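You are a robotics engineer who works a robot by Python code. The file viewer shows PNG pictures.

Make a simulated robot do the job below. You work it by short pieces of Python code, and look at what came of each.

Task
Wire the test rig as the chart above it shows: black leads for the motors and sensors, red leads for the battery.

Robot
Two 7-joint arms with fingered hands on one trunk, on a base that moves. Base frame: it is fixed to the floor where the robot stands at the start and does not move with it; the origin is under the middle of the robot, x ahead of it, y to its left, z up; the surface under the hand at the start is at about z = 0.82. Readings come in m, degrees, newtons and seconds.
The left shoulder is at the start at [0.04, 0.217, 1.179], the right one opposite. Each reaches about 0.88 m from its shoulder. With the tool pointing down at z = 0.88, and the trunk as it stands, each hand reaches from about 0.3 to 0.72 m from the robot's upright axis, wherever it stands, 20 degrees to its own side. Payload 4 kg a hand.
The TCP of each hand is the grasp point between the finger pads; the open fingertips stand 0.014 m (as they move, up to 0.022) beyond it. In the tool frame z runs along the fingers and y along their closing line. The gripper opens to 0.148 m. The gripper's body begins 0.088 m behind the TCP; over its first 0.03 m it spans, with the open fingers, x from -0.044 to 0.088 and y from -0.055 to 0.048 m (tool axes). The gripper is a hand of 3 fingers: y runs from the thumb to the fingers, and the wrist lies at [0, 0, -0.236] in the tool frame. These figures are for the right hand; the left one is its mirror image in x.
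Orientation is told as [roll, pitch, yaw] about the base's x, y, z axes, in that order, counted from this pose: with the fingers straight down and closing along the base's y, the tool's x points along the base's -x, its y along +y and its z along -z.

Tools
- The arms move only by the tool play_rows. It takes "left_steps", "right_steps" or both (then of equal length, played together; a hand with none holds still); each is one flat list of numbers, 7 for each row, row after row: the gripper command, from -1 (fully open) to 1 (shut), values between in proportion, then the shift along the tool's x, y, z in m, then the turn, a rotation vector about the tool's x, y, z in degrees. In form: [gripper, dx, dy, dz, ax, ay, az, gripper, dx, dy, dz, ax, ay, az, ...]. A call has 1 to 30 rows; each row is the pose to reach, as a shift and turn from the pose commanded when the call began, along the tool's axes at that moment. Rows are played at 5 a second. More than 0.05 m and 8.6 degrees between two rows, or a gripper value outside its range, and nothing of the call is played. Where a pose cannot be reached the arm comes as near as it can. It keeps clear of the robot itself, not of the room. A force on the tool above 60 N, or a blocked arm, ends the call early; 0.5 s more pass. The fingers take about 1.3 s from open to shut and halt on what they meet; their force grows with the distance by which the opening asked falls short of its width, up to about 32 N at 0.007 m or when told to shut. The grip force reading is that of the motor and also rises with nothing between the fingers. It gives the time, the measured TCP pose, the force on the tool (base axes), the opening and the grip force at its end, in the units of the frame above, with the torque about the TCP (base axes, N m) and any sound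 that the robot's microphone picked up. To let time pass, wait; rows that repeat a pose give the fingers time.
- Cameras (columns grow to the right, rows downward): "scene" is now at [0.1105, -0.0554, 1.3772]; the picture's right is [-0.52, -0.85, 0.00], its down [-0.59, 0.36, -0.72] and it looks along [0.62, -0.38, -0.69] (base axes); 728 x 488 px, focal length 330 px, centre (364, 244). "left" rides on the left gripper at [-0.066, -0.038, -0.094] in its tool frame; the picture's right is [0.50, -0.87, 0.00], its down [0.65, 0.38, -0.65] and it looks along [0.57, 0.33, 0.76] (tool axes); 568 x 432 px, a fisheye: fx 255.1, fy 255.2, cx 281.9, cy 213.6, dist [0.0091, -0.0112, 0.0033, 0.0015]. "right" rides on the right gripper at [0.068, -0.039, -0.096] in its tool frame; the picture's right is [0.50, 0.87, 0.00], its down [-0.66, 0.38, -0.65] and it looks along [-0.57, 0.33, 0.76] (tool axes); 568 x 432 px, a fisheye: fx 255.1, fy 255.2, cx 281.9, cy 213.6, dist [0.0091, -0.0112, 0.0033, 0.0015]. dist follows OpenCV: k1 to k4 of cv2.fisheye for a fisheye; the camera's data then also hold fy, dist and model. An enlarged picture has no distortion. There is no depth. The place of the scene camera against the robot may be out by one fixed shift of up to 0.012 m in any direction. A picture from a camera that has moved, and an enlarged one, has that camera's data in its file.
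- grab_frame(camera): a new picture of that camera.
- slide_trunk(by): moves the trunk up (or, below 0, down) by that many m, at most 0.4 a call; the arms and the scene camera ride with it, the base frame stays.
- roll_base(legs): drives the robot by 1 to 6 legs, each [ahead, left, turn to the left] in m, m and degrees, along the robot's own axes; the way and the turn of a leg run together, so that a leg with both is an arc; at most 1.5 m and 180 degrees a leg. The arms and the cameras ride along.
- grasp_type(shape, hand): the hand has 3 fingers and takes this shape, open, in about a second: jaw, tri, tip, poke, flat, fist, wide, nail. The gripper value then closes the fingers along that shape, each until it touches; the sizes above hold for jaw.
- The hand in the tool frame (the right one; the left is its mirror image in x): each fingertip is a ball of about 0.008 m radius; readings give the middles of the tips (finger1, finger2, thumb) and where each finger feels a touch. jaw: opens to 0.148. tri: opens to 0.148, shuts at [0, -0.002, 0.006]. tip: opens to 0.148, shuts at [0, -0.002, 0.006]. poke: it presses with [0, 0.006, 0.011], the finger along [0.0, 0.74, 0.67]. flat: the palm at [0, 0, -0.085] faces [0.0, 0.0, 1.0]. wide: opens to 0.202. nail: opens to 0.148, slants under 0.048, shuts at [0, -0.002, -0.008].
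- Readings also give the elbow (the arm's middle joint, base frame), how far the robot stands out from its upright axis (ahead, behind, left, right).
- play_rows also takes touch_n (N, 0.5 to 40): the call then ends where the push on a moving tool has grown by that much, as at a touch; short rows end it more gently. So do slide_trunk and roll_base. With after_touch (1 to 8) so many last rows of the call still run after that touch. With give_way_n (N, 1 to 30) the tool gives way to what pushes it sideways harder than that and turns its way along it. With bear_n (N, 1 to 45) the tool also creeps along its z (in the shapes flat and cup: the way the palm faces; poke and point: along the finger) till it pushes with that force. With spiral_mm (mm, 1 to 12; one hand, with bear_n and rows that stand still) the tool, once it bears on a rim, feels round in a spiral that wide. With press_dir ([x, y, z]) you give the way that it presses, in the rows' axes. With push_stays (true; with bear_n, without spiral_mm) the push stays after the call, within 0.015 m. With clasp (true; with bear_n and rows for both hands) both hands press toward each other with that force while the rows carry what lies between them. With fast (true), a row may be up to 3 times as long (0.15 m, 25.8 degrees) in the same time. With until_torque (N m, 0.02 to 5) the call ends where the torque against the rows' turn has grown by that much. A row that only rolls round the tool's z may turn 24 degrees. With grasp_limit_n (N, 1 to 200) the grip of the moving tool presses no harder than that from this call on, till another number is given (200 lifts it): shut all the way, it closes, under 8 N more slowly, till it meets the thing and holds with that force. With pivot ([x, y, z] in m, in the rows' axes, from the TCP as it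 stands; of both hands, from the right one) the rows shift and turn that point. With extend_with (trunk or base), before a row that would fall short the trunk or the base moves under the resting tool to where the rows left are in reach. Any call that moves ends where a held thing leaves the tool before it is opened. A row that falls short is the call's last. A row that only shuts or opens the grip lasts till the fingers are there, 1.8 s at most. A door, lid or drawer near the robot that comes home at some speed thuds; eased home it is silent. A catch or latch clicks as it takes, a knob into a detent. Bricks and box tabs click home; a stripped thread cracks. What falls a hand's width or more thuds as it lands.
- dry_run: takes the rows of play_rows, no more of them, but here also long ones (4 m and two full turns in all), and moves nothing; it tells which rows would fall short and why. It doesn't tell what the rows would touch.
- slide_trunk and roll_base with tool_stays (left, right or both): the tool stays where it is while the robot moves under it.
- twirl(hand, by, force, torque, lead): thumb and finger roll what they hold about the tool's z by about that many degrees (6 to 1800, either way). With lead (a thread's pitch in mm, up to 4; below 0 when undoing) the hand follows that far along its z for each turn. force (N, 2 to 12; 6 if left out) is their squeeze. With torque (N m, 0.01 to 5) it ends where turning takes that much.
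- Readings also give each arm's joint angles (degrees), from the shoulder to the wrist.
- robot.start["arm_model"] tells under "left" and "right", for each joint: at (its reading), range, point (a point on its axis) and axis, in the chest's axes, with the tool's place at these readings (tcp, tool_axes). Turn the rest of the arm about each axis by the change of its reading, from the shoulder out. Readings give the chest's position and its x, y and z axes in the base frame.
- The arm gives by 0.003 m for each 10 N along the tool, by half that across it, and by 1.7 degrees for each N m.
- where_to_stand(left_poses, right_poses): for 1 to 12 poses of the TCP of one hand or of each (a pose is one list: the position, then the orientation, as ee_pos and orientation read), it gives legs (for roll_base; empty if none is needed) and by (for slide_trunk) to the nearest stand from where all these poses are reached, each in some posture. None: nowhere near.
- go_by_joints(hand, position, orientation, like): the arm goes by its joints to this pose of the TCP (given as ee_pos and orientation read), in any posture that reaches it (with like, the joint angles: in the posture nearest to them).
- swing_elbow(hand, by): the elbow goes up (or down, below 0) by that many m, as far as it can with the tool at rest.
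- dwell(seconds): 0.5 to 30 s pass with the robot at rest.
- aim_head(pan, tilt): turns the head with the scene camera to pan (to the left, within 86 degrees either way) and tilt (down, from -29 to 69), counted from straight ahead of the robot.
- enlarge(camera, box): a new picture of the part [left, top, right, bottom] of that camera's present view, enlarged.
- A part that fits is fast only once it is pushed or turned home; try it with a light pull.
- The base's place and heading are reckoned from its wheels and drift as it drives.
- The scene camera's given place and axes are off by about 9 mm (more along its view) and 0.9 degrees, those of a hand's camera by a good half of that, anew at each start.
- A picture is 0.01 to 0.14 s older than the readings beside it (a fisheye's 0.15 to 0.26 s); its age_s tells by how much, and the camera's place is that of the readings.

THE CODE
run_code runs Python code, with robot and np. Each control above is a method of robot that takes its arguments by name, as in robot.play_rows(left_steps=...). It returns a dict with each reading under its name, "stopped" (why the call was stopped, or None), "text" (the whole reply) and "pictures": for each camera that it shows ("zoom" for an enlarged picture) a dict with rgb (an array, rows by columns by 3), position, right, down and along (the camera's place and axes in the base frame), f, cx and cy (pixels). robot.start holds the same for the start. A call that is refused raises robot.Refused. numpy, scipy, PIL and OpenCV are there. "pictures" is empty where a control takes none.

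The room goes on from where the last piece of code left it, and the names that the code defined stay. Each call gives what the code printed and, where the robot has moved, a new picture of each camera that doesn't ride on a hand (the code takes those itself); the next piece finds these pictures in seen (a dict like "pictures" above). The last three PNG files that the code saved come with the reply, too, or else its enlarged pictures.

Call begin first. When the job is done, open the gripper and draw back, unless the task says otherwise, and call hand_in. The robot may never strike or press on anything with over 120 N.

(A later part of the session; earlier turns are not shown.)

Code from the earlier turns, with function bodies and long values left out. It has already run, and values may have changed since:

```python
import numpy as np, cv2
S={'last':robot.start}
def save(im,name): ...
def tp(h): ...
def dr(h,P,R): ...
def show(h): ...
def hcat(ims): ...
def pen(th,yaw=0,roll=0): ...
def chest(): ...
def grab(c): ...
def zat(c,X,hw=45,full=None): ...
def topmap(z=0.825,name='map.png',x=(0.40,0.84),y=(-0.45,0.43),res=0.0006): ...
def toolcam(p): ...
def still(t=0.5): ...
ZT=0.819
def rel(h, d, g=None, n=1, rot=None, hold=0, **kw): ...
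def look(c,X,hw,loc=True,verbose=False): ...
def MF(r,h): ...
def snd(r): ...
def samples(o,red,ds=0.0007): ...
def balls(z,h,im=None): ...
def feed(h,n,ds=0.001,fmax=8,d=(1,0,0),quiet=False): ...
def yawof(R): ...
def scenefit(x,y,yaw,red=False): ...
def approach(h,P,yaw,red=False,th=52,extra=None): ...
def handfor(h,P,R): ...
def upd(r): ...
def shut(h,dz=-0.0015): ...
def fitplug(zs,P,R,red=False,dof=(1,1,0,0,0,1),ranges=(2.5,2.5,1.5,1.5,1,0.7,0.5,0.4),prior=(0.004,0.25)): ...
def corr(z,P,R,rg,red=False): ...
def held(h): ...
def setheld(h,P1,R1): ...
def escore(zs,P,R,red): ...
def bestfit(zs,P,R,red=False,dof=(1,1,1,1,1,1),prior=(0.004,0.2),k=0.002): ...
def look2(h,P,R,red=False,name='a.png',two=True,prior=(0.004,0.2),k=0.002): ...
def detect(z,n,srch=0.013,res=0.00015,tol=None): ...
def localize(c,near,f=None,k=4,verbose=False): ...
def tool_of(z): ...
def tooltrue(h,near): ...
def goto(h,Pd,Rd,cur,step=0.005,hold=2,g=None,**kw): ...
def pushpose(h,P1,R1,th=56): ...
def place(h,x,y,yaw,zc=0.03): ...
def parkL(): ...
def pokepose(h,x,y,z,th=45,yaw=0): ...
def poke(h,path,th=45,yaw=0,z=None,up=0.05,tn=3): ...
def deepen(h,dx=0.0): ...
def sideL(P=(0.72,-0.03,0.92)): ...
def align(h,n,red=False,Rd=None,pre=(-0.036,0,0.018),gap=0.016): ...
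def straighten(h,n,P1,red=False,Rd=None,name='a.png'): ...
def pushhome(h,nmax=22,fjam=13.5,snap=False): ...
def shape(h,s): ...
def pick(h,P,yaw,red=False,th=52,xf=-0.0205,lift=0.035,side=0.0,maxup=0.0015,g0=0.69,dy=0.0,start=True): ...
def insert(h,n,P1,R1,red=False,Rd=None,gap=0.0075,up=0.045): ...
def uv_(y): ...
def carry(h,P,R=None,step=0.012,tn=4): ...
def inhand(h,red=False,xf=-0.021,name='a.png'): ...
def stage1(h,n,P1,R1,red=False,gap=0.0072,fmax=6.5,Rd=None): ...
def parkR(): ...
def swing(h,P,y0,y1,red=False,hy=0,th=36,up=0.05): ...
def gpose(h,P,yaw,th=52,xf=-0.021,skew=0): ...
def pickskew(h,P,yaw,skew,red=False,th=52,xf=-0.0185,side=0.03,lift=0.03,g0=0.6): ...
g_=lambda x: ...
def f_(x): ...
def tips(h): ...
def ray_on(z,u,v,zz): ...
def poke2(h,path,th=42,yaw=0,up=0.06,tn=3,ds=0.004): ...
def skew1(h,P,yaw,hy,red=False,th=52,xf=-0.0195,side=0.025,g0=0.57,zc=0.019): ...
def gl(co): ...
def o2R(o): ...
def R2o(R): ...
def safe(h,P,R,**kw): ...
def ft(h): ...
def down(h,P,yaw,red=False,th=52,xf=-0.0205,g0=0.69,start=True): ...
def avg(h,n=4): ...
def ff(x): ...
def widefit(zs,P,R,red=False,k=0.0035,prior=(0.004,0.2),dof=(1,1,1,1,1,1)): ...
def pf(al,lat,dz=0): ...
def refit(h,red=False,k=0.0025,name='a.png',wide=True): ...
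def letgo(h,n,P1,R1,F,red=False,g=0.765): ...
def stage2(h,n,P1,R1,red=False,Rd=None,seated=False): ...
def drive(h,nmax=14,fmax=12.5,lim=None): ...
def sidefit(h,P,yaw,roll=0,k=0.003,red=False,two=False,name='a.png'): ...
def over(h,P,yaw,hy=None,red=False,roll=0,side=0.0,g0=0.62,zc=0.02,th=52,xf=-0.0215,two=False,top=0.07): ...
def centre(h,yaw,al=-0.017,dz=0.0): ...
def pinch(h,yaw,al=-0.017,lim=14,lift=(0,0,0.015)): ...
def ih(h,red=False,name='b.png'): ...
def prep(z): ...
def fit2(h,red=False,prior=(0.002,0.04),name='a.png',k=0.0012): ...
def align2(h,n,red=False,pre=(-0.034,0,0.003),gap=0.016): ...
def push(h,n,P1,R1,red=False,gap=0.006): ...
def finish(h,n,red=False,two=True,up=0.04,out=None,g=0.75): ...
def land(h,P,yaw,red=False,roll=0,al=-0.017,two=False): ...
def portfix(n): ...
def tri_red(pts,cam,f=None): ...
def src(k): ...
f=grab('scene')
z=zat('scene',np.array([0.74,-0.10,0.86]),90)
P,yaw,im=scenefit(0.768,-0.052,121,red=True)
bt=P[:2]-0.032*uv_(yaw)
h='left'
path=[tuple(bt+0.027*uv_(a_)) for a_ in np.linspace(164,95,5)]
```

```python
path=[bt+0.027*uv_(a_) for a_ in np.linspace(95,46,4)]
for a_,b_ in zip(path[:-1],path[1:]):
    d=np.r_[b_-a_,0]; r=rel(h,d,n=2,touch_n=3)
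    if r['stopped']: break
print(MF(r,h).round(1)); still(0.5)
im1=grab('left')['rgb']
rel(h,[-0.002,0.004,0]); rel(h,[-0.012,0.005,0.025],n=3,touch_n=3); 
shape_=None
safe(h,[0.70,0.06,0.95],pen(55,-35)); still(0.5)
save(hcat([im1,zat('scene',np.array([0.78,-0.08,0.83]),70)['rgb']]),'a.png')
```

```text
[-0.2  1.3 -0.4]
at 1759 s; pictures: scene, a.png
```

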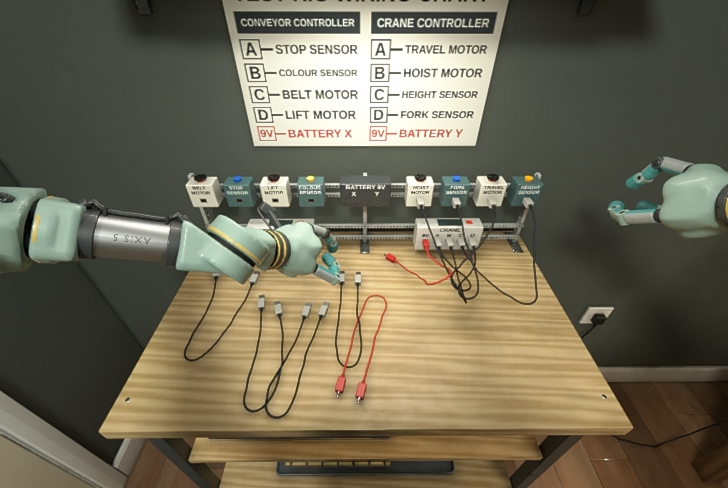

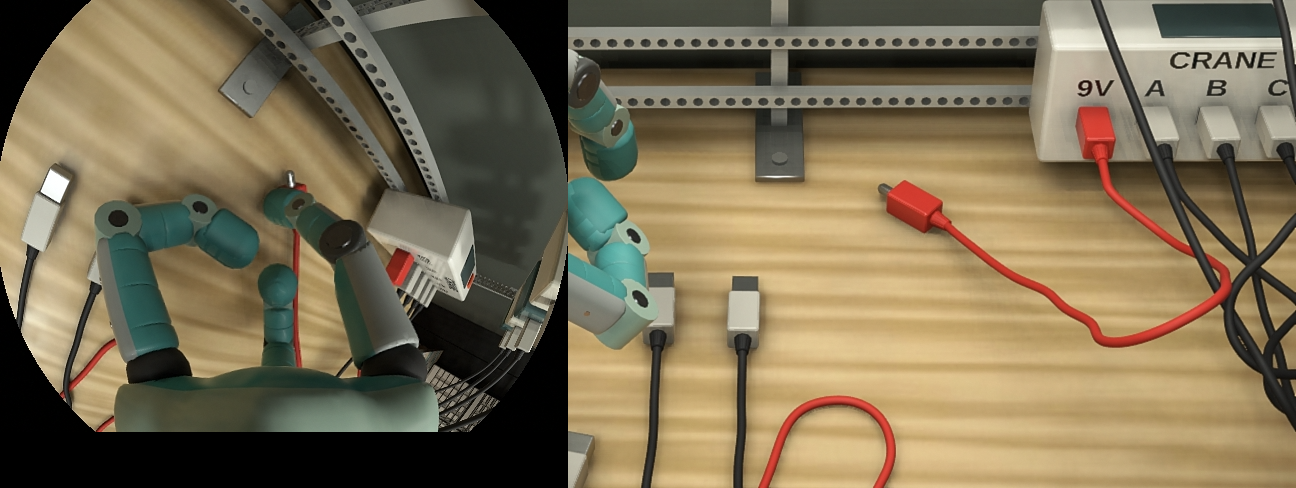

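```python
im=topmap(y=(-0.30,0.10),x=(0.58,0.86),res=0.0004)
P,yaw,im=scenefit(0.812,-0.062,45,red=True); save(im,'a.png')
for hy in (10,20,25,30):
    Pg,Rg=gpose('left',P,yaw,52,-0.0215,hy-yaw); print(hy,Pg.round(3),dr('left',Pg,Rg)[:300].replace('\n',' | '))
print(dr('left',[0.802,-0.036,0.9945],pen(56))[:300])
print(chest())
```

```text
scene [ 0.8129 -0.0607  0.825 ] [ 0.   0.  39.7] 0.83 156
10 [ 0.796 -0.074  0.839] every row is in reach | left fingertips at the last pose, as now bent (base frame): [[0.688, -0.331, 0.852], [0.683, -0.365, 0.852], [0.721, -0.355, 0.836]]
20 [ 0.797 -0.074  0.839] every row is in reach | left fingertips at the last pose, as now bent (base frame): [[0.685, -0.337, 0.852], [0.685, -0.371, 0.852], [0.721, -0.355, 0.836]]
25 [ 0.797 -0.075  0.839] left hand would fall short: row 9 (row 9: joint 2 at its end (1 is at the shoulder); short by 0.009 m and 2.0 degrees; the last pose is in reach with the trunk moved by -0.1 m; with extend_with the robot looks for a place from which the rows are in reach) | left fingertips at the last pose, as now ben
30 [ 0.797 -0.075  0.839] left hand would fall short: row 9 (row 9: joint 2 at its end (1 is at the shoulder); short by 0.017 m and 5.0 degrees; no clear posture reaches the last pose from here; it does with the base 0.1 m ahead and 0.0 to the left; it does with the tool turned by [-18.0, -3.0, -24.0] degrees about the base 
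every row is in reach
left fingertips at the last pose, as now bent (base frame): [[0.711, -0.293, 1.005], [0.699, -0.325, 1.005], [0.74, -0.323, 0.992]]
(array([ 0.07632919, -0.00248481,  1.1767    ]), array([[ 0.99989017,  0.01525677,  0.00406892],
       [-0.01525677,  0.99989017, -0.00111976],
       [-0.0041    ,  0.0011    ,  1.        ]]))
at 1759 s; pictures: scene, map.png, a.png
```

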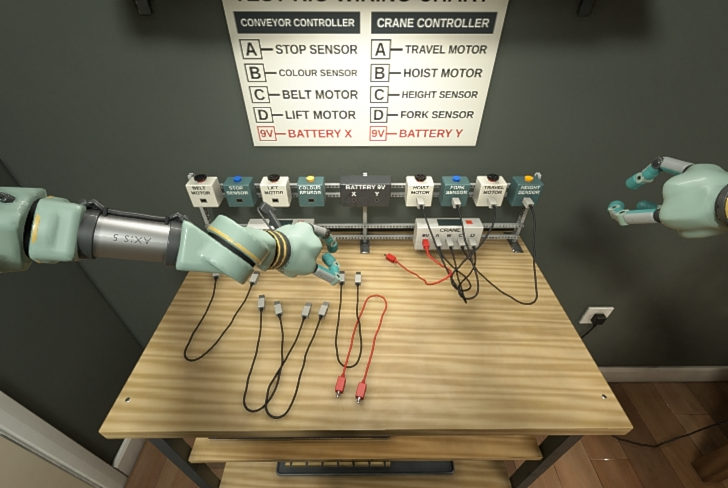

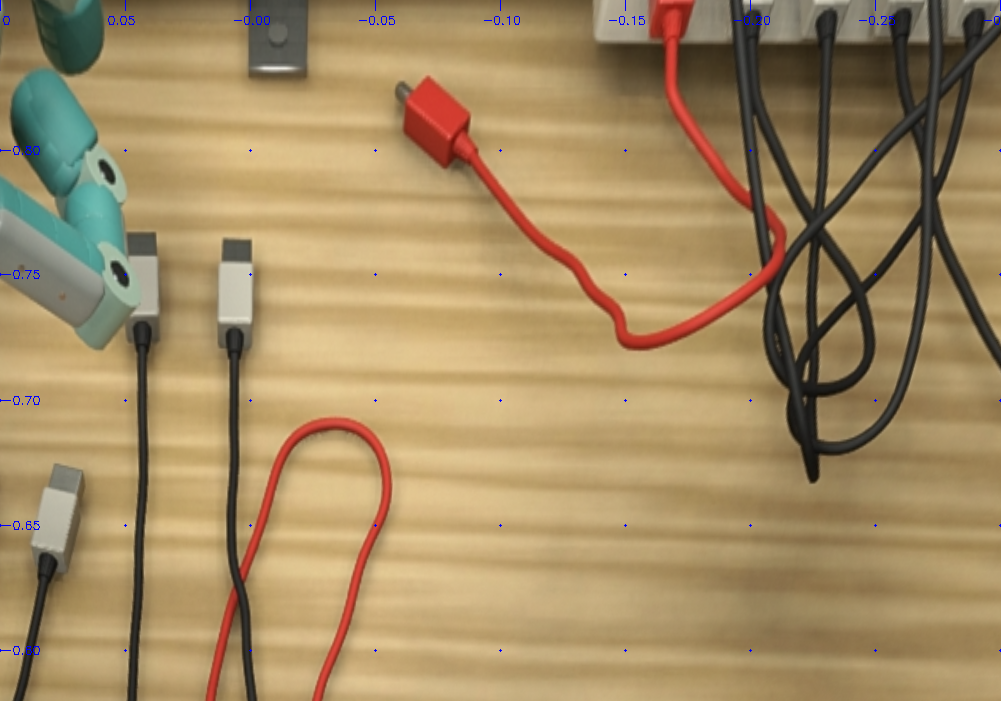

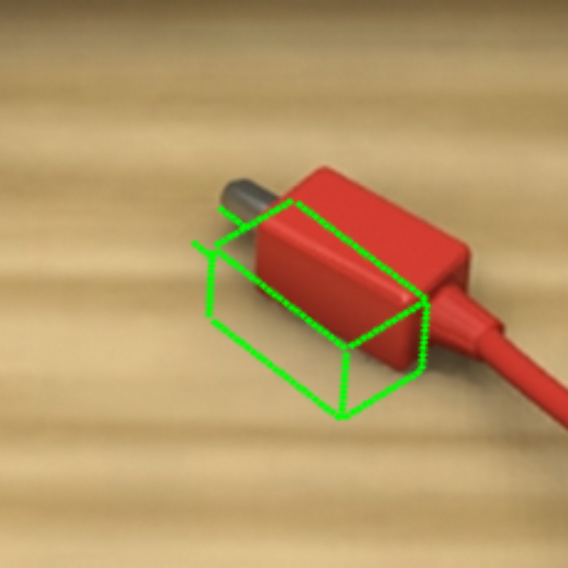

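```python
h='left'
shape(h,'jaw')
P,yaw,im=scenefit(0.8185,-0.065,45,red=True)
for hy in (16,18,20):
    Pg,Rg=gpose('left',P,yaw,52,-0.0215,hy-yaw); print(hy,Pg.round(3),dr('left',Pg,Rg)[:200].replace('\n',' | '))
safe(h,[0.76,-0.03,0.93],pen(52,5),g=0.62); still(0.5)
save(hcat([im,grab('left')['rgb']]),'a.png'); show(h)
```

```text
scene [ 0.8186 -0.0656  0.825 ] [ 0.   0.  48.7] 0.95 214
16 [ 0.804 -0.081  0.839] every row is in reach | left fingertips at the last pose, as now bent (base frame): [[0.722, -0.344, 0.827], [0.718, -0.382, 0.826], [0.741, -0.364, 0.854]]
18 [ 0.804 -0.081  0.839] left hand would fall short: row 8 (row 8: joint 2 at its end (1 is at the shoulder); short by 0.003 m and 1.0 degrees; the last pose is in reach with the trunk moved by -0.05 m; with extend_with the r
20 [ 0.804 -0.081  0.839] left hand would fall short: row 8 (row 8: joint 2 at its end (1 is at the shoulder); short by 0.007 m and 2.0 degrees; the last pose is in reach with the trunk moved by -0.05 m; with extend_with the r
left T pos [ 0.7605 -0.0299  0.9306] ori [-52.    0.   95.2] F [-0.3 -0.  -0.5] w 0.0275 gf 0.2 elbow [0.48 0.2  1.17] q [90.7, 3.2, -111.5, 79.9, 63.2, -84.2, -53.2]
at 1766 s; pictures: scene, a.png
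```

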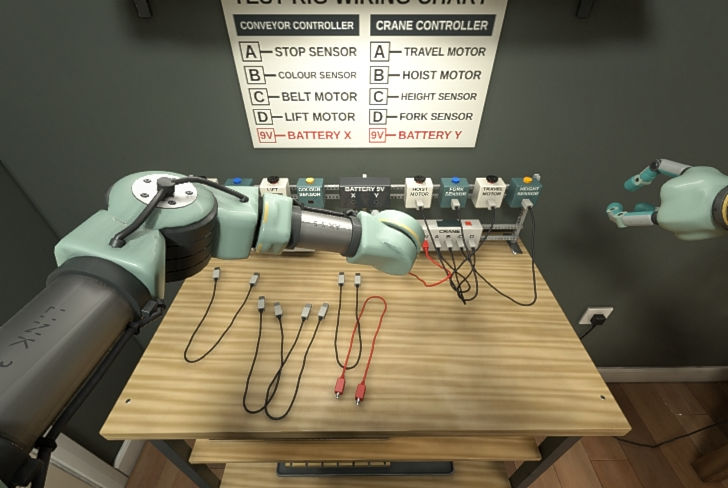

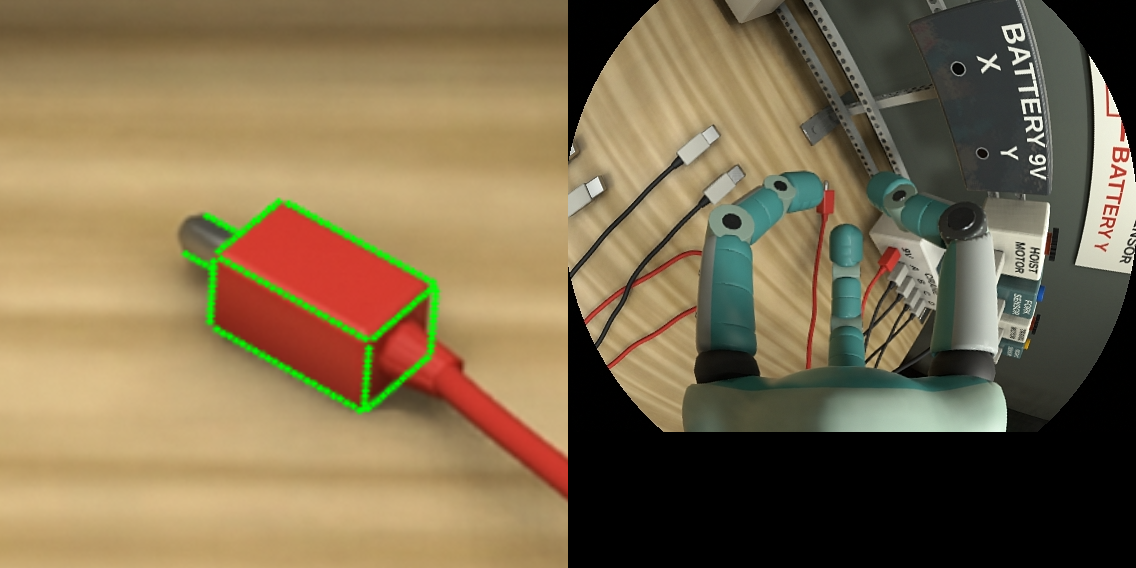

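```python
safe(h,[0.765,-0.06,0.885],pen(52,12),g=0.58,step=0.015,touch_n=3)
P,yaw=over(h,P,yaw,hy=15,red=True,g0=0.58,zc=0.018,top=0.035); show(h)
```

```text
fit [ 0.8188 -0.0645  0.825 ] [ 0.   0.  48.2] 1.0 144 6.02 [-0.1  0.3 -0.1]
 tips [[-0.0098, 0.0193, 0.0161], [-0.0315, -0.016, 0.0155]]
left T pos [ 0.8029 -0.0802  0.8568] ori [-51.9  -0.3 105.3] F [ 0.3 -0.3  0.1] w 0.0298 gf 0.1 elbow [0.44 0.06 1.09] q [76.7, -19.3, -111.4, 31.3, 61.1, -71.8, -67.3]
at 1773 s; pictures: scene, a.png
```

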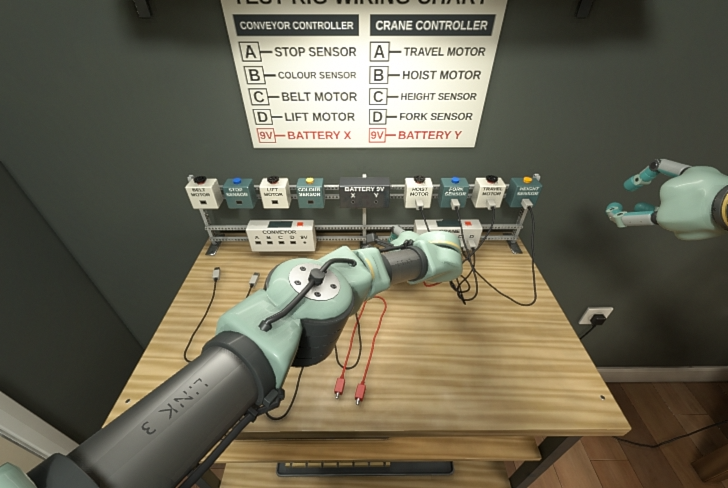

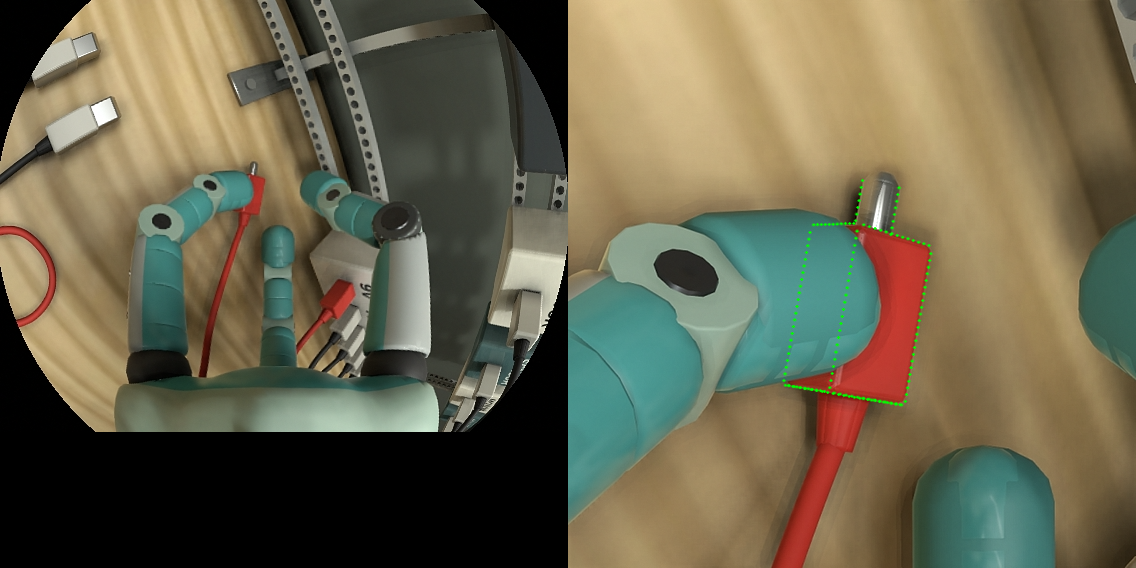

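```python
P,yaw=land(h,P,yaw,red=True,al=-0.0135)
centre(h,yaw,-0.0135,dz=0.0005)
rel(h,[0,0,0],g=0.72,hold=4); rel(h,[0,0,-0.007],n=8,touch_n=1.5); still(); print(ft(h))
rel(h,[0,0,0],g=0.79,hold=5,grasp_limit_n=14); print(ft(h))
P,yaw=sidefit(h,P,yaw-12,red=True,name='b.png')
```

```text
STOP stopped in row 6 (left hand): the force on the tool changed by as much as was asked; the commanded pose now lies on the row's line, as far along as the tool got
fit [ 0.82   -0.0659  0.825 ] [ 0.   0.  48.6] 1.0 154 6.21 [ 0.  -0.3  0.8]
 tips [[-0.0024, 0.0185, 0.0018], [-0.0242, -0.0158, 0.0019]]
STOP stopped in row 6 (left hand): the force on the tool changed by as much as was asked; the commanded pose now lies on the row's line, as far along as the tool got
w 0.0206 f 0.0 r=[0.0189 0.0178 0.0182] z=[0.0057 0.0047 0.0064] F=[-0.1  0.3  0.8] touch=[None, [0.0183, 0.0167, 0.0116], None]
STOP stopped in row 6 (left hand): the held thing left the tool; the commanded pose is now the measured one
w 0.0149 f 0.0 r=[0.0167 0.0157 0.0158] z=[0.0069 0.007  0.006 ] F=[ 0.3 -0.1  0. ] touch=[[-0.0154, 0.0138, 0.0114], [0.0121, 0.0128, 0.0093], None]
fit [ 0.8228 -0.0692  0.825 ] [ 0.   0.  31.8] 0.99 132 4.46 [ 0.3 -0.1  0. ]
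 tips [[-0.0074, 0.0134, 0.0008], [-0.0142, -0.0138, 0.002]]
at 1783 s; pictures: scene, a.png, b.png
```

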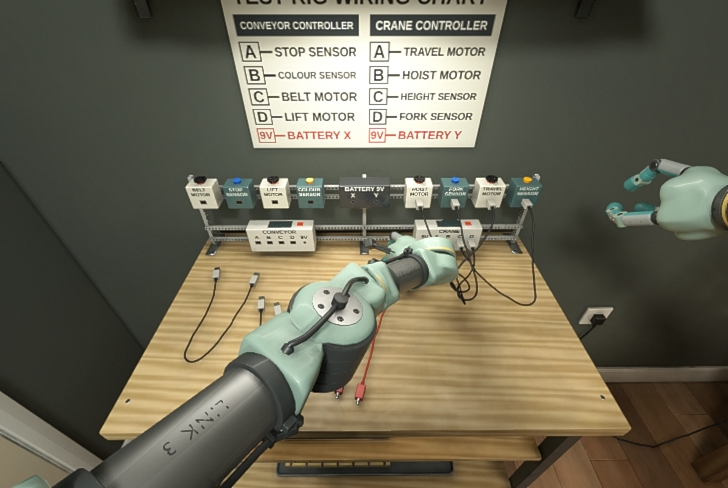

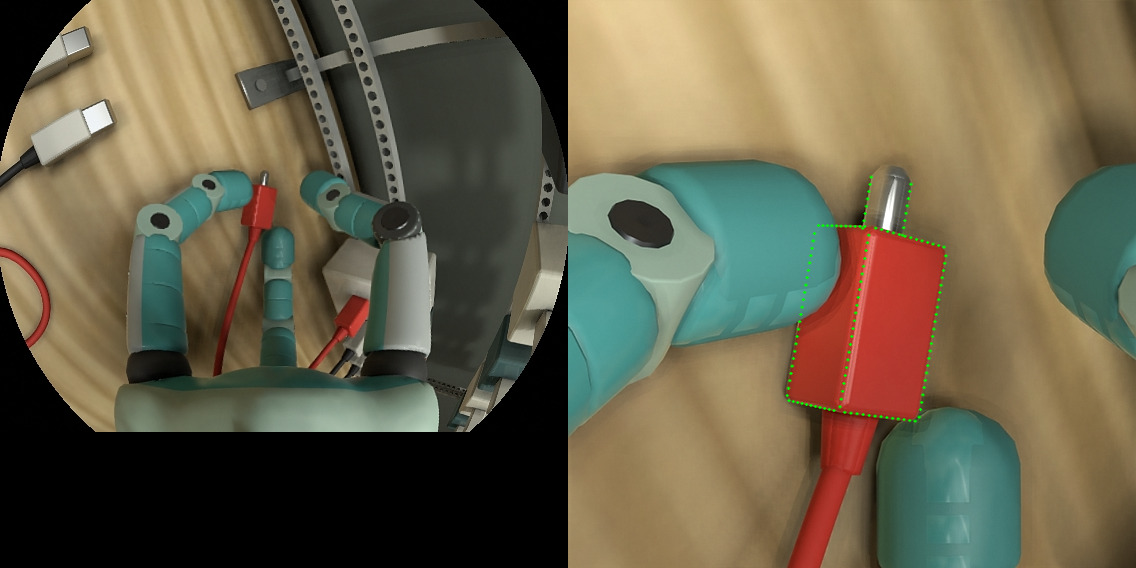

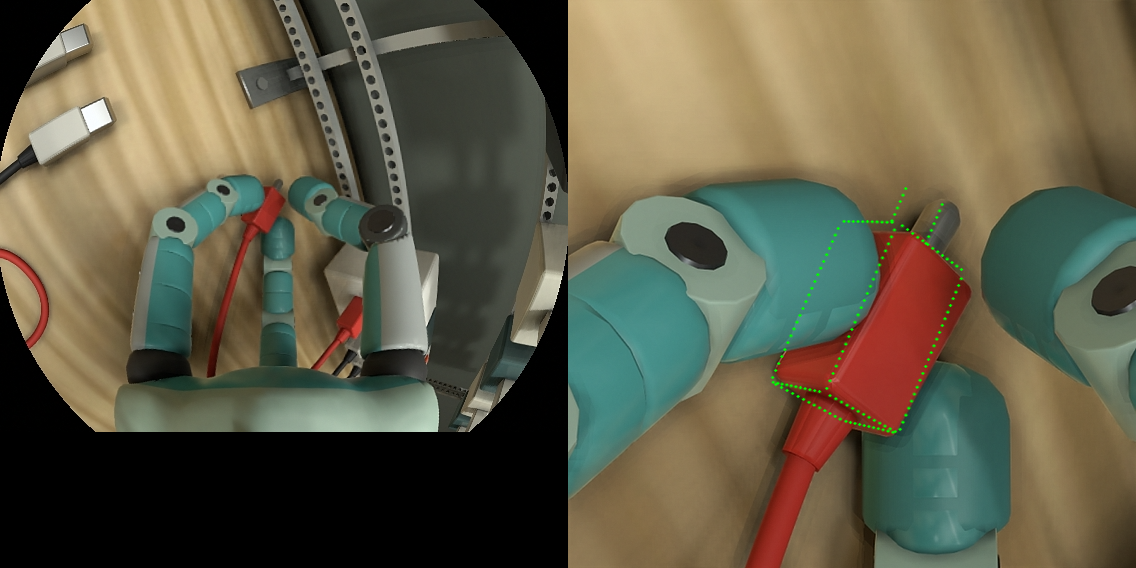

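```python
rel(h,[0,0,0],g=0.9,hold=5,grasp_limit_n=8); print(ft(h))
r=rel(h,[0,0,0.005],n=2,hold=1); print(ft(h))
im1=grab(h)['rgb']
r=rel(h,[-0.045,0.04,0.002],n=10,rot=[0,0,-22],hold=2,touch_n=3); print(ft(h))
save(hcat([im1,grab(h)['rgb']]),'a.png'); show(h)
```

```text
w 0.0145 f 7.9 r=[0.0125 0.013  0.0093] z=[0.0044 0.0046 0.0033] F=[ 0.2 -0.1  0.3] touch=[[-0.008, 0.0037, 0.0049], [0.0072, 0.0035, 0.0043], [-0.0006, -0.0032, 0.0066]]
w 0.0141 f 7.7 r=[0.0125 0.013  0.0093] z=[0.0044 0.0046 0.0033] F=[ 0.3 -0.1 -0.6] touch=[[-0.0074, 0.004, 0.005], [0.0072, 0.0032, 0.0041], [-0.0002, -0.0025, 0.0073]]
w 0.0134 f 8.6 r=[0.0121 0.013  0.0079] z=[0.0052 0.0046 0.0028] F=[-0.2 -0.   0.1] touch=[[-0.0075, 0.0027, 0.0045], [0.0074, 0.0043, 0.0032], [-0.0001, -0.0036, 0.0064]]
left T pos [ 0.7655 -0.035   0.8462] ori [-52.1  -0.1  83.2] F [-0.6  0.2  0. ] w 0.0134 gf 8.6 elbow [0.48 0.21 1.12] q [83.1, 5.1, -115.9, 76.0, 46.3, -66.0, -61.8]
at 1790 s; pictures: scene, a.png
```

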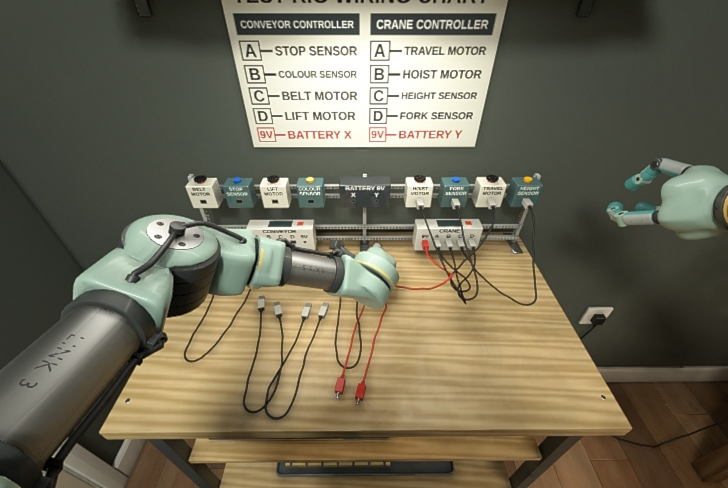

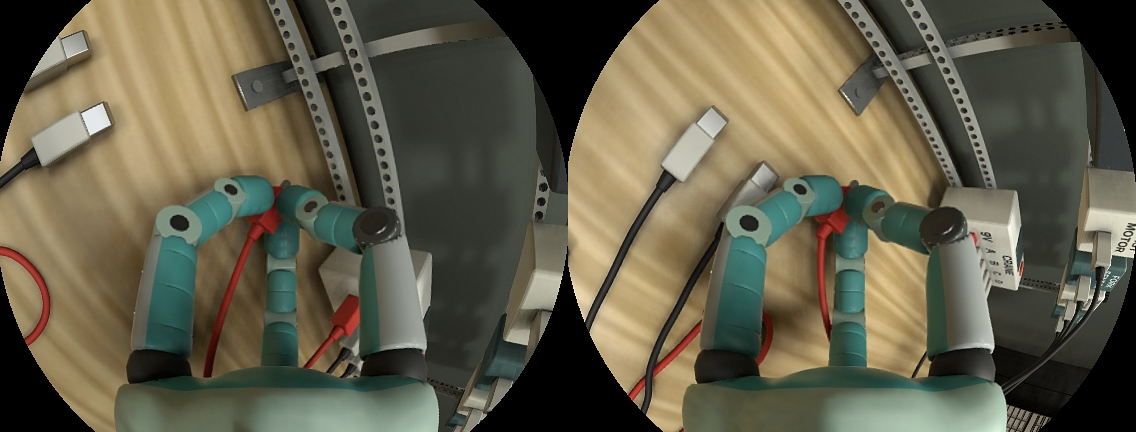

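```python
r=rel(h,[0,-0.004,-0.012],n=8,touch_n=1.5); still(); print(ft(h))
rel(h,[0,0,0.001],g=0.72,hold=4); rel(h,[0,0,0],g=0.62,hold=4); rel(h,[0,0,0.012],n=3,hold=1); still()
z=look(h,tp(h)[0]+[0.005,0,-0.02],70,loc=False); save(hcat([grab(h)['rgb'],z['rgb']]),'b.png')
Pt=toolcam(grab(h))[0]; print(Pt)
P,yaw=sidefit(h,Pt+[0.018,0.002,0],10,red=True,k=0.005)
```

```text
STOP stopped in row 7 (left hand): the force on the tool changed by as much as was asked; the commanded pose now lies on the row's line, as far along as the tool got
w 0.0129 f 8.1 r=[0.0121 0.013  0.0079] z=[0.0052 0.0046 0.0028] F=[ 0.2  0.3 -0.1] touch=[[-0.0079, 0.003, 0.0049], [0.0062, 0.004, 0.0036], [0.0002, -0.0033, 0.007]]
[ 0.76564363 -0.03770249  0.85385963]
fit [ 0.7791 -0.0347  0.825 ] [ 0.   0.  22.7] 0.88 88 3.91 [ 0.  -0.1  0.1]
 tips [[-0.0032, 0.0197, 0.015], [-0.0219, -0.0132, 0.0151]]
at 1796 s; pictures: scene, b.png, a.png
```

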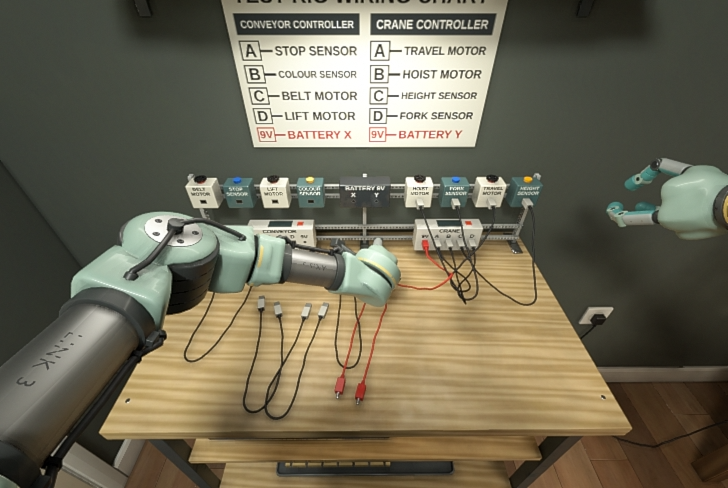

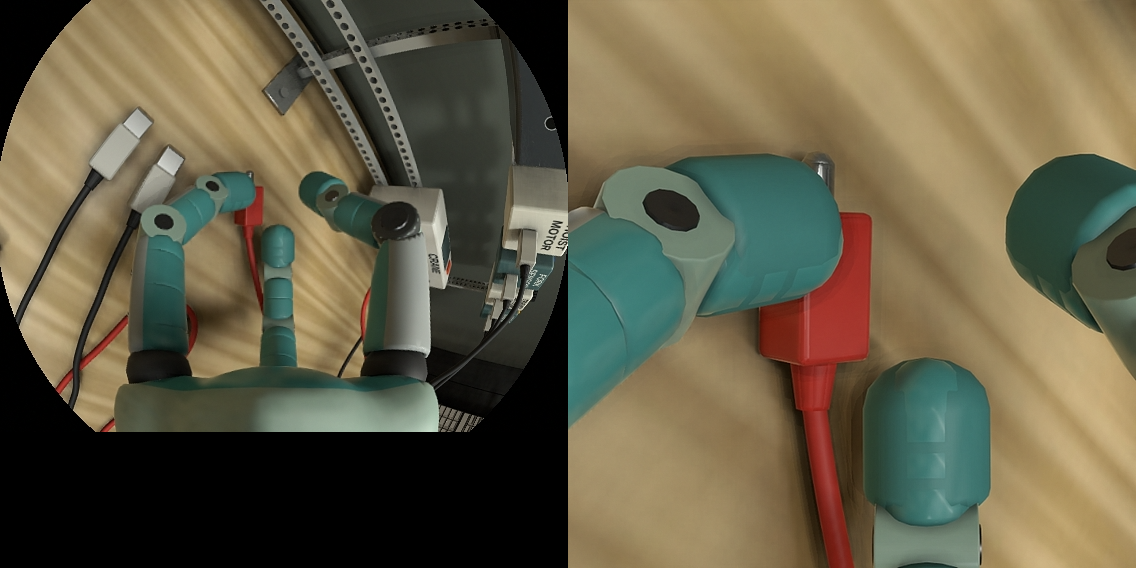

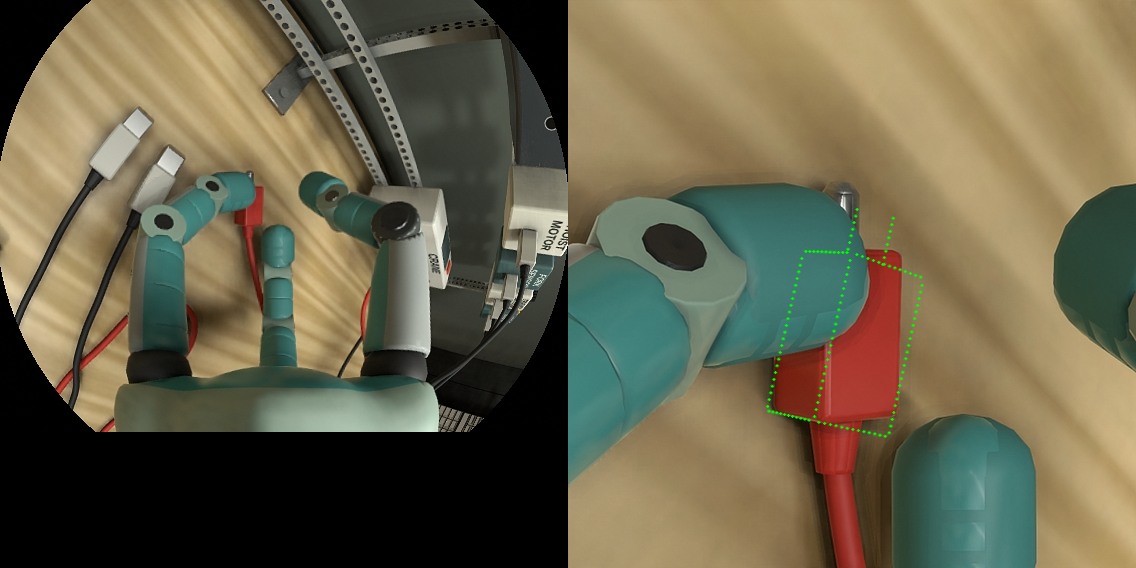

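```python
P,yaw=sidefit(h,P+[-0.001,0.004,0],36,red=True,k=0.003)
for hy in (20,24,28,32):
    Pg,Rg=gpose('left',P,yaw,52,-0.0215,hy-yaw); print(hy,Pg.round(3),dr('left',Pg,Rg)[:120].replace('\n',' | '))
```

```text
fit [ 0.7781 -0.0298  0.825 ] [ 0.   0.  37.5] 1.0 116 6.05 [ 0.  -0.1  0.1]
 tips [[-0.0002, 0.0153, 0.015], [-0.0266, -0.0116, 0.0151]]
20 [ 0.761 -0.043  0.839] every row is in reach | left fingertips at the last pose, as now bent (base frame): [[0.693, -0.293, 0.825], [0.693, -0.33
24 [ 0.762 -0.043  0.839] every row is in reach | left fingertips at the last pose, as now bent (base frame): [[0.692, -0.293, 0.825], [0.694, -0.33
28 [ 0.762 -0.043  0.839] every row is in reach | left fingertips at the last pose, as now bent (base frame): [[0.691, -0.294, 0.825], [0.696, -0.33
32 [ 0.762 -0.044  0.839] every row is in reach | left fingertips at the last pose, as now bent (base frame): [[0.69, -0.294, 0.825], [0.697, -0.332
at 1796 s; pictures: scene, a.png
```

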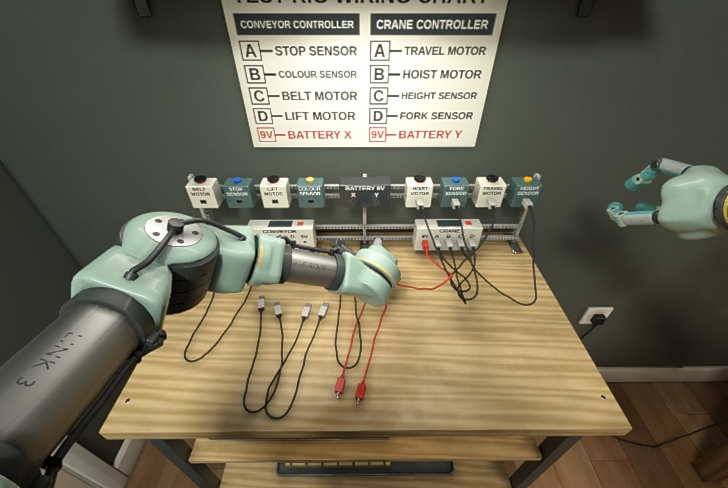

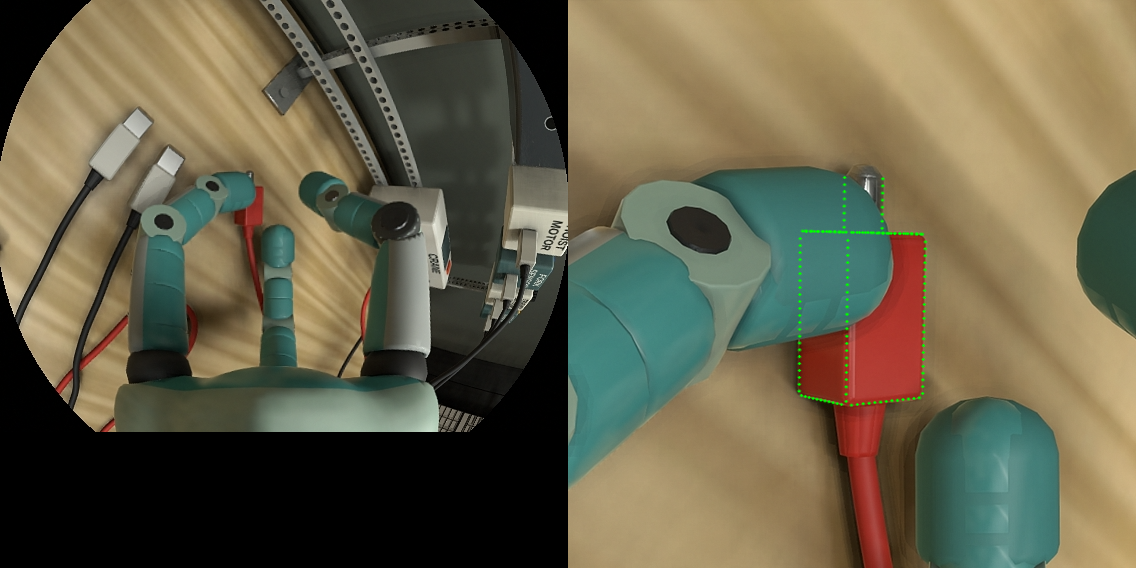

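```python
P,yaw=over(h,P,yaw,hy=30,red=True,g0=0.62,zc=0.018,top=0.025)
P,yaw=land(h,P,yaw,red=True,al=-0.017); show(h)
```

```text
fit [ 0.7771 -0.0294  0.825 ] [ 0.   0.  37.2] 0.99 112 5.83 [-0.2 -0.  -0.2]
 tips [[-0.0167, 0.0187, 0.0197], [-0.0216, -0.0188, 0.0199]]
STOP stopped in row 7 (left hand): the force on the tool changed by as much as was asked; the commanded pose now lies on the row's line, as far along as the tool got
fit [ 0.777  -0.0292  0.825 ] [ 0.   0.  38.2] 0.98 174 5.51 [-0.1 -0.1  1. ]
 tips [[-0.014, 0.0192, 0.0014], [-0.0192, -0.0178, 0.0011]]
left T pos [ 0.7634 -0.0399  0.8407] ori [-52.   -0.2 120. ] F [0.2 0.2 0.7] w 0.0286 gf 0.2 elbow [0.44 0.08 1.08] q [75.4, -16.4, -108.9, 40.7, 65.5, -92.9, -45.9]
at 1804 s; pictures: scene, a.png
```

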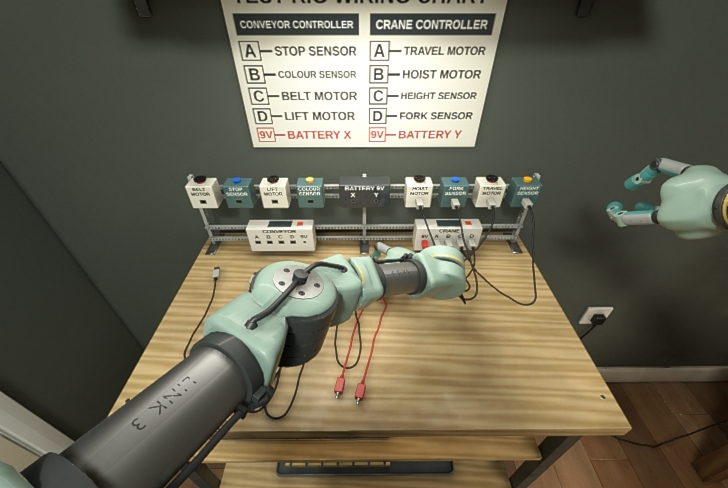

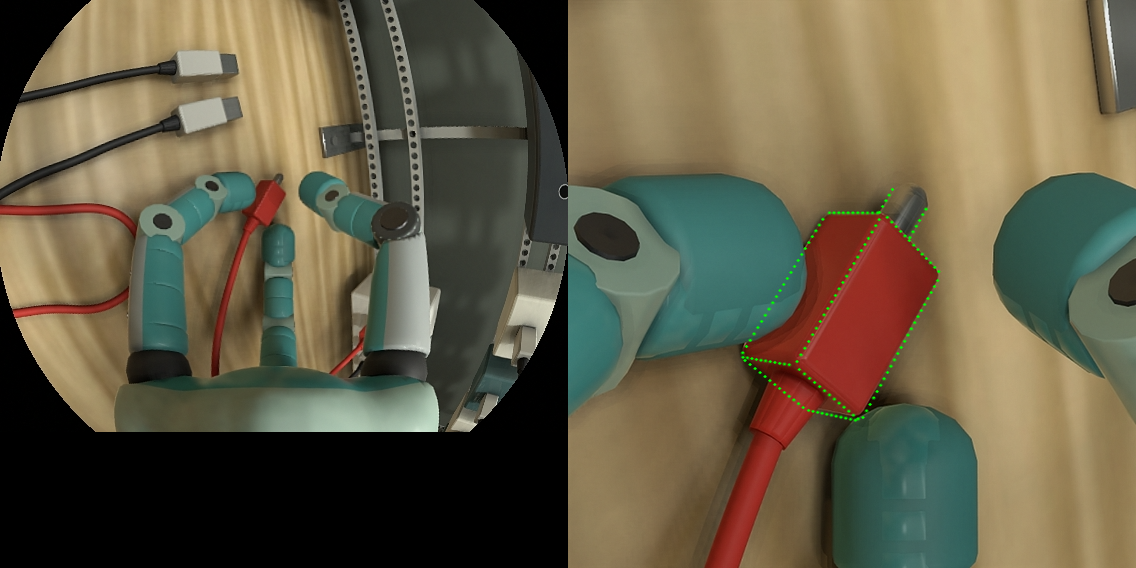

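```python
pinch(h,yaw,al=-0.017); ih(h,True)
```

```text
STOP stopped in row 5 (left hand): the force on the tool changed by as much as was asked; the commanded pose now lies on the row's line, as far along as the tool got
w 0.0213 f 0.0 r=[0.0185 0.0188 0.018 ] z=[0.0061 0.0065 0.0056] F=[ 0.  -0.1  1.4] touch=[[-0.0188, 0.0157, 0.0108], [0.0179, 0.0157, 0.0107], None]
w 0.0178 f 10.3 r=[0.0117 0.0125 0.0085] z=[0.0044 0.0043 0.0017] F=[0.  0.1 0.2] touch=[[-0.007, 0.0032, 0.0035], [0.0074, 0.0048, 0.0023], [0.0003, -0.0038, 0.0047]]
w 0.0168 f 13.8 r=[0.0117 0.0125 0.0085] z=[0.0044 0.0043 0.0017] F=[ 0.  -0.2 -0.1] touch=[[-0.0071, 0.0048, 0.004], [0.0073, 0.005, 0.003], [-0.0003, -0.003, 0.005]]
w 0.0169 f 13.6 r=[0.0117 0.0133 0.0083] z=[0.0044 0.0035 0.0018] F=[-0.1  0.  -0.1] touch=[[-0.0076, 0.0035, 0.0042], [0.0076, 0.0049, 0.0028], [0.0002, -0.003, 0.0034]]
w 0.0166 f 13.9 r=[0.0127 0.0133 0.0083] z=[0.0044 0.0035 0.0018] F=[ 0.5  0.1 -0.2] touch=[[-0.0067, 0.0051, 0.0033], [0.0072, 0.0052, 0.004], [-0.0001, -0.0037, 0.0034]]
0.95 76 4.67 inhand [ 0.022  -0.0004 -0.0101] [-6.4 -1.6  6. ]
at 1815 s; pictures: scene, b.png
```

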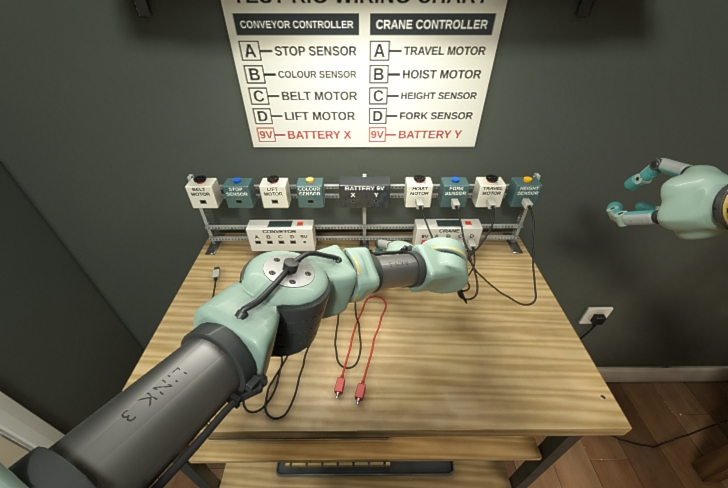

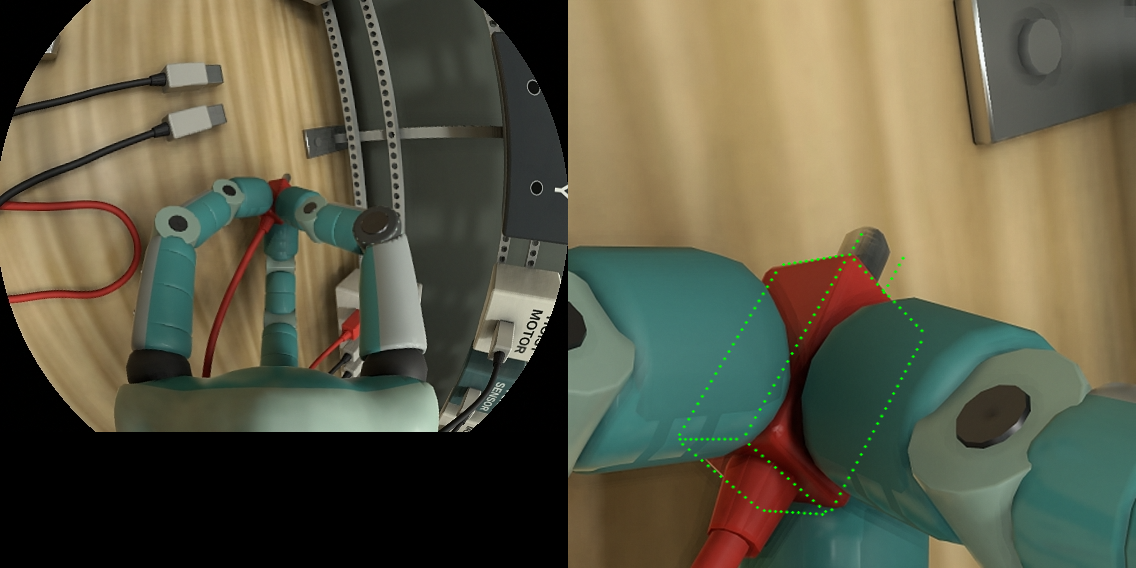

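```python
carry(h,[0.735,-0.03,0.89],pen(55,5),step=0.01,tn=3)
carry(h,[0.745,-0.036,0.99],pen(56,0),step=0.01,tn=3); print(ft(h))
for yy in (65,55,45):
    print(yy,dr('right',[0.72,-0.25,1.06],pen(65,yy))[:260].replace('\n',' | '))
print(S['last']['right_joints'] if 'right_joints' in S['last'] else [k for k in S['last']])
```

```text
carry [ 0.735 -0.03   0.89 ] [ 0.3 -0.5  0.8] 0.0165
carry [ 0.745 -0.036  0.99 ] [-0.5 -0.4  0. ] 0.0169
w 0.0169 f 14.2 r=[0.0127 0.0133 0.0083] z=[0.0044 0.0035 0.0018] F=[-0.5 -0.4  0. ] touch=[[-0.0069, 0.0047, 0.0047], [0.0072, 0.0066, 0.0045], [0.0011, -0.0024, 0.0057]]
65 every row is in reach | right fingertips at the last pose, as now bent (base frame): [[0.598, -0.504, 1.047], [0.57, -0.476, 1.046], [0.595, -0.48, 1.078]]
55 every row is in reach | right fingertips at the last pose, as now bent (base frame): [[0.596, -0.506, 1.047], [0.573, -0.474, 1.046], [0.596, -0.482, 1.078]]
45 every row is in reach | right fingertips at the last pose, as now bent (base frame): [[0.593, -0.508, 1.047], [0.576, -0.472, 1.046], [0.598, -0.484, 1.078]]
['stopped', 'text', 't', 'left_ee_pos', 'left_orientation', 'left_contact_force', 'left_torque', 'left_width', 'left_finger_force', 'left_shape', 'left_fingertips', 'left_touch', 'left_joint angles', 'left_elbow', 'right_ee_pos', 'right_orientation', 'right_contact_force', 'right_torque', 'right_width', 'right_finger_force', 'right_shape', 'right_fingertips', 'right_joint angles', 'right_elbow', "left joints allow a turn about the tool's z of", 'trunk travel left (down, up)', 'robot x, y, heading', 'stands out', 'chest position', 'chest axes', 'head pan, tilt', 'pictures']
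at 1823 s; pictures: scene
```

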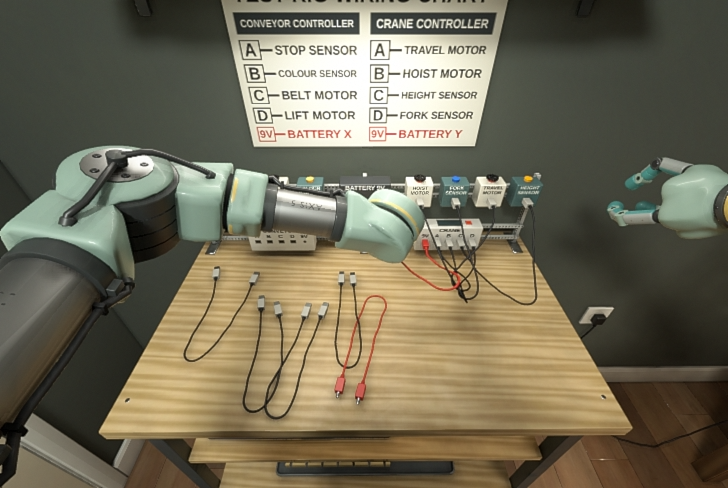

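```python
safe('right',[0.70,-0.30,1.08],pen(65,40),step=0.03)
safe('right',[0.72,-0.23,1.055],pen(65,65),step=0.02); still(0.6); show('right')
P1,R1=refit(h,True,k=0.002)
save(hcat([grab('left')['rgb'],grab('right')['rgb']]),'b.png')
```

```text
right T pos [ 0.7195 -0.2286  1.0564] ori [-65.3  -0.2 154.8] F [0.3 0.6 0.3] w 0.03 gf 0.1 elbow [ 0.43 -0.28  1.02] q [59.5, 5.6, 31.4, 73.0, 116.0, -157.8, -172.4]
plug [ 0.7662 -0.0353  0.9786] [-2.8  6.2  3.5] 0.94 194 5.59
inhand [ 0.0206  0.0005 -0.0099] [-3.   6.3  3.5]
at 1828 s; pictures: scene, a.png, b.png
```

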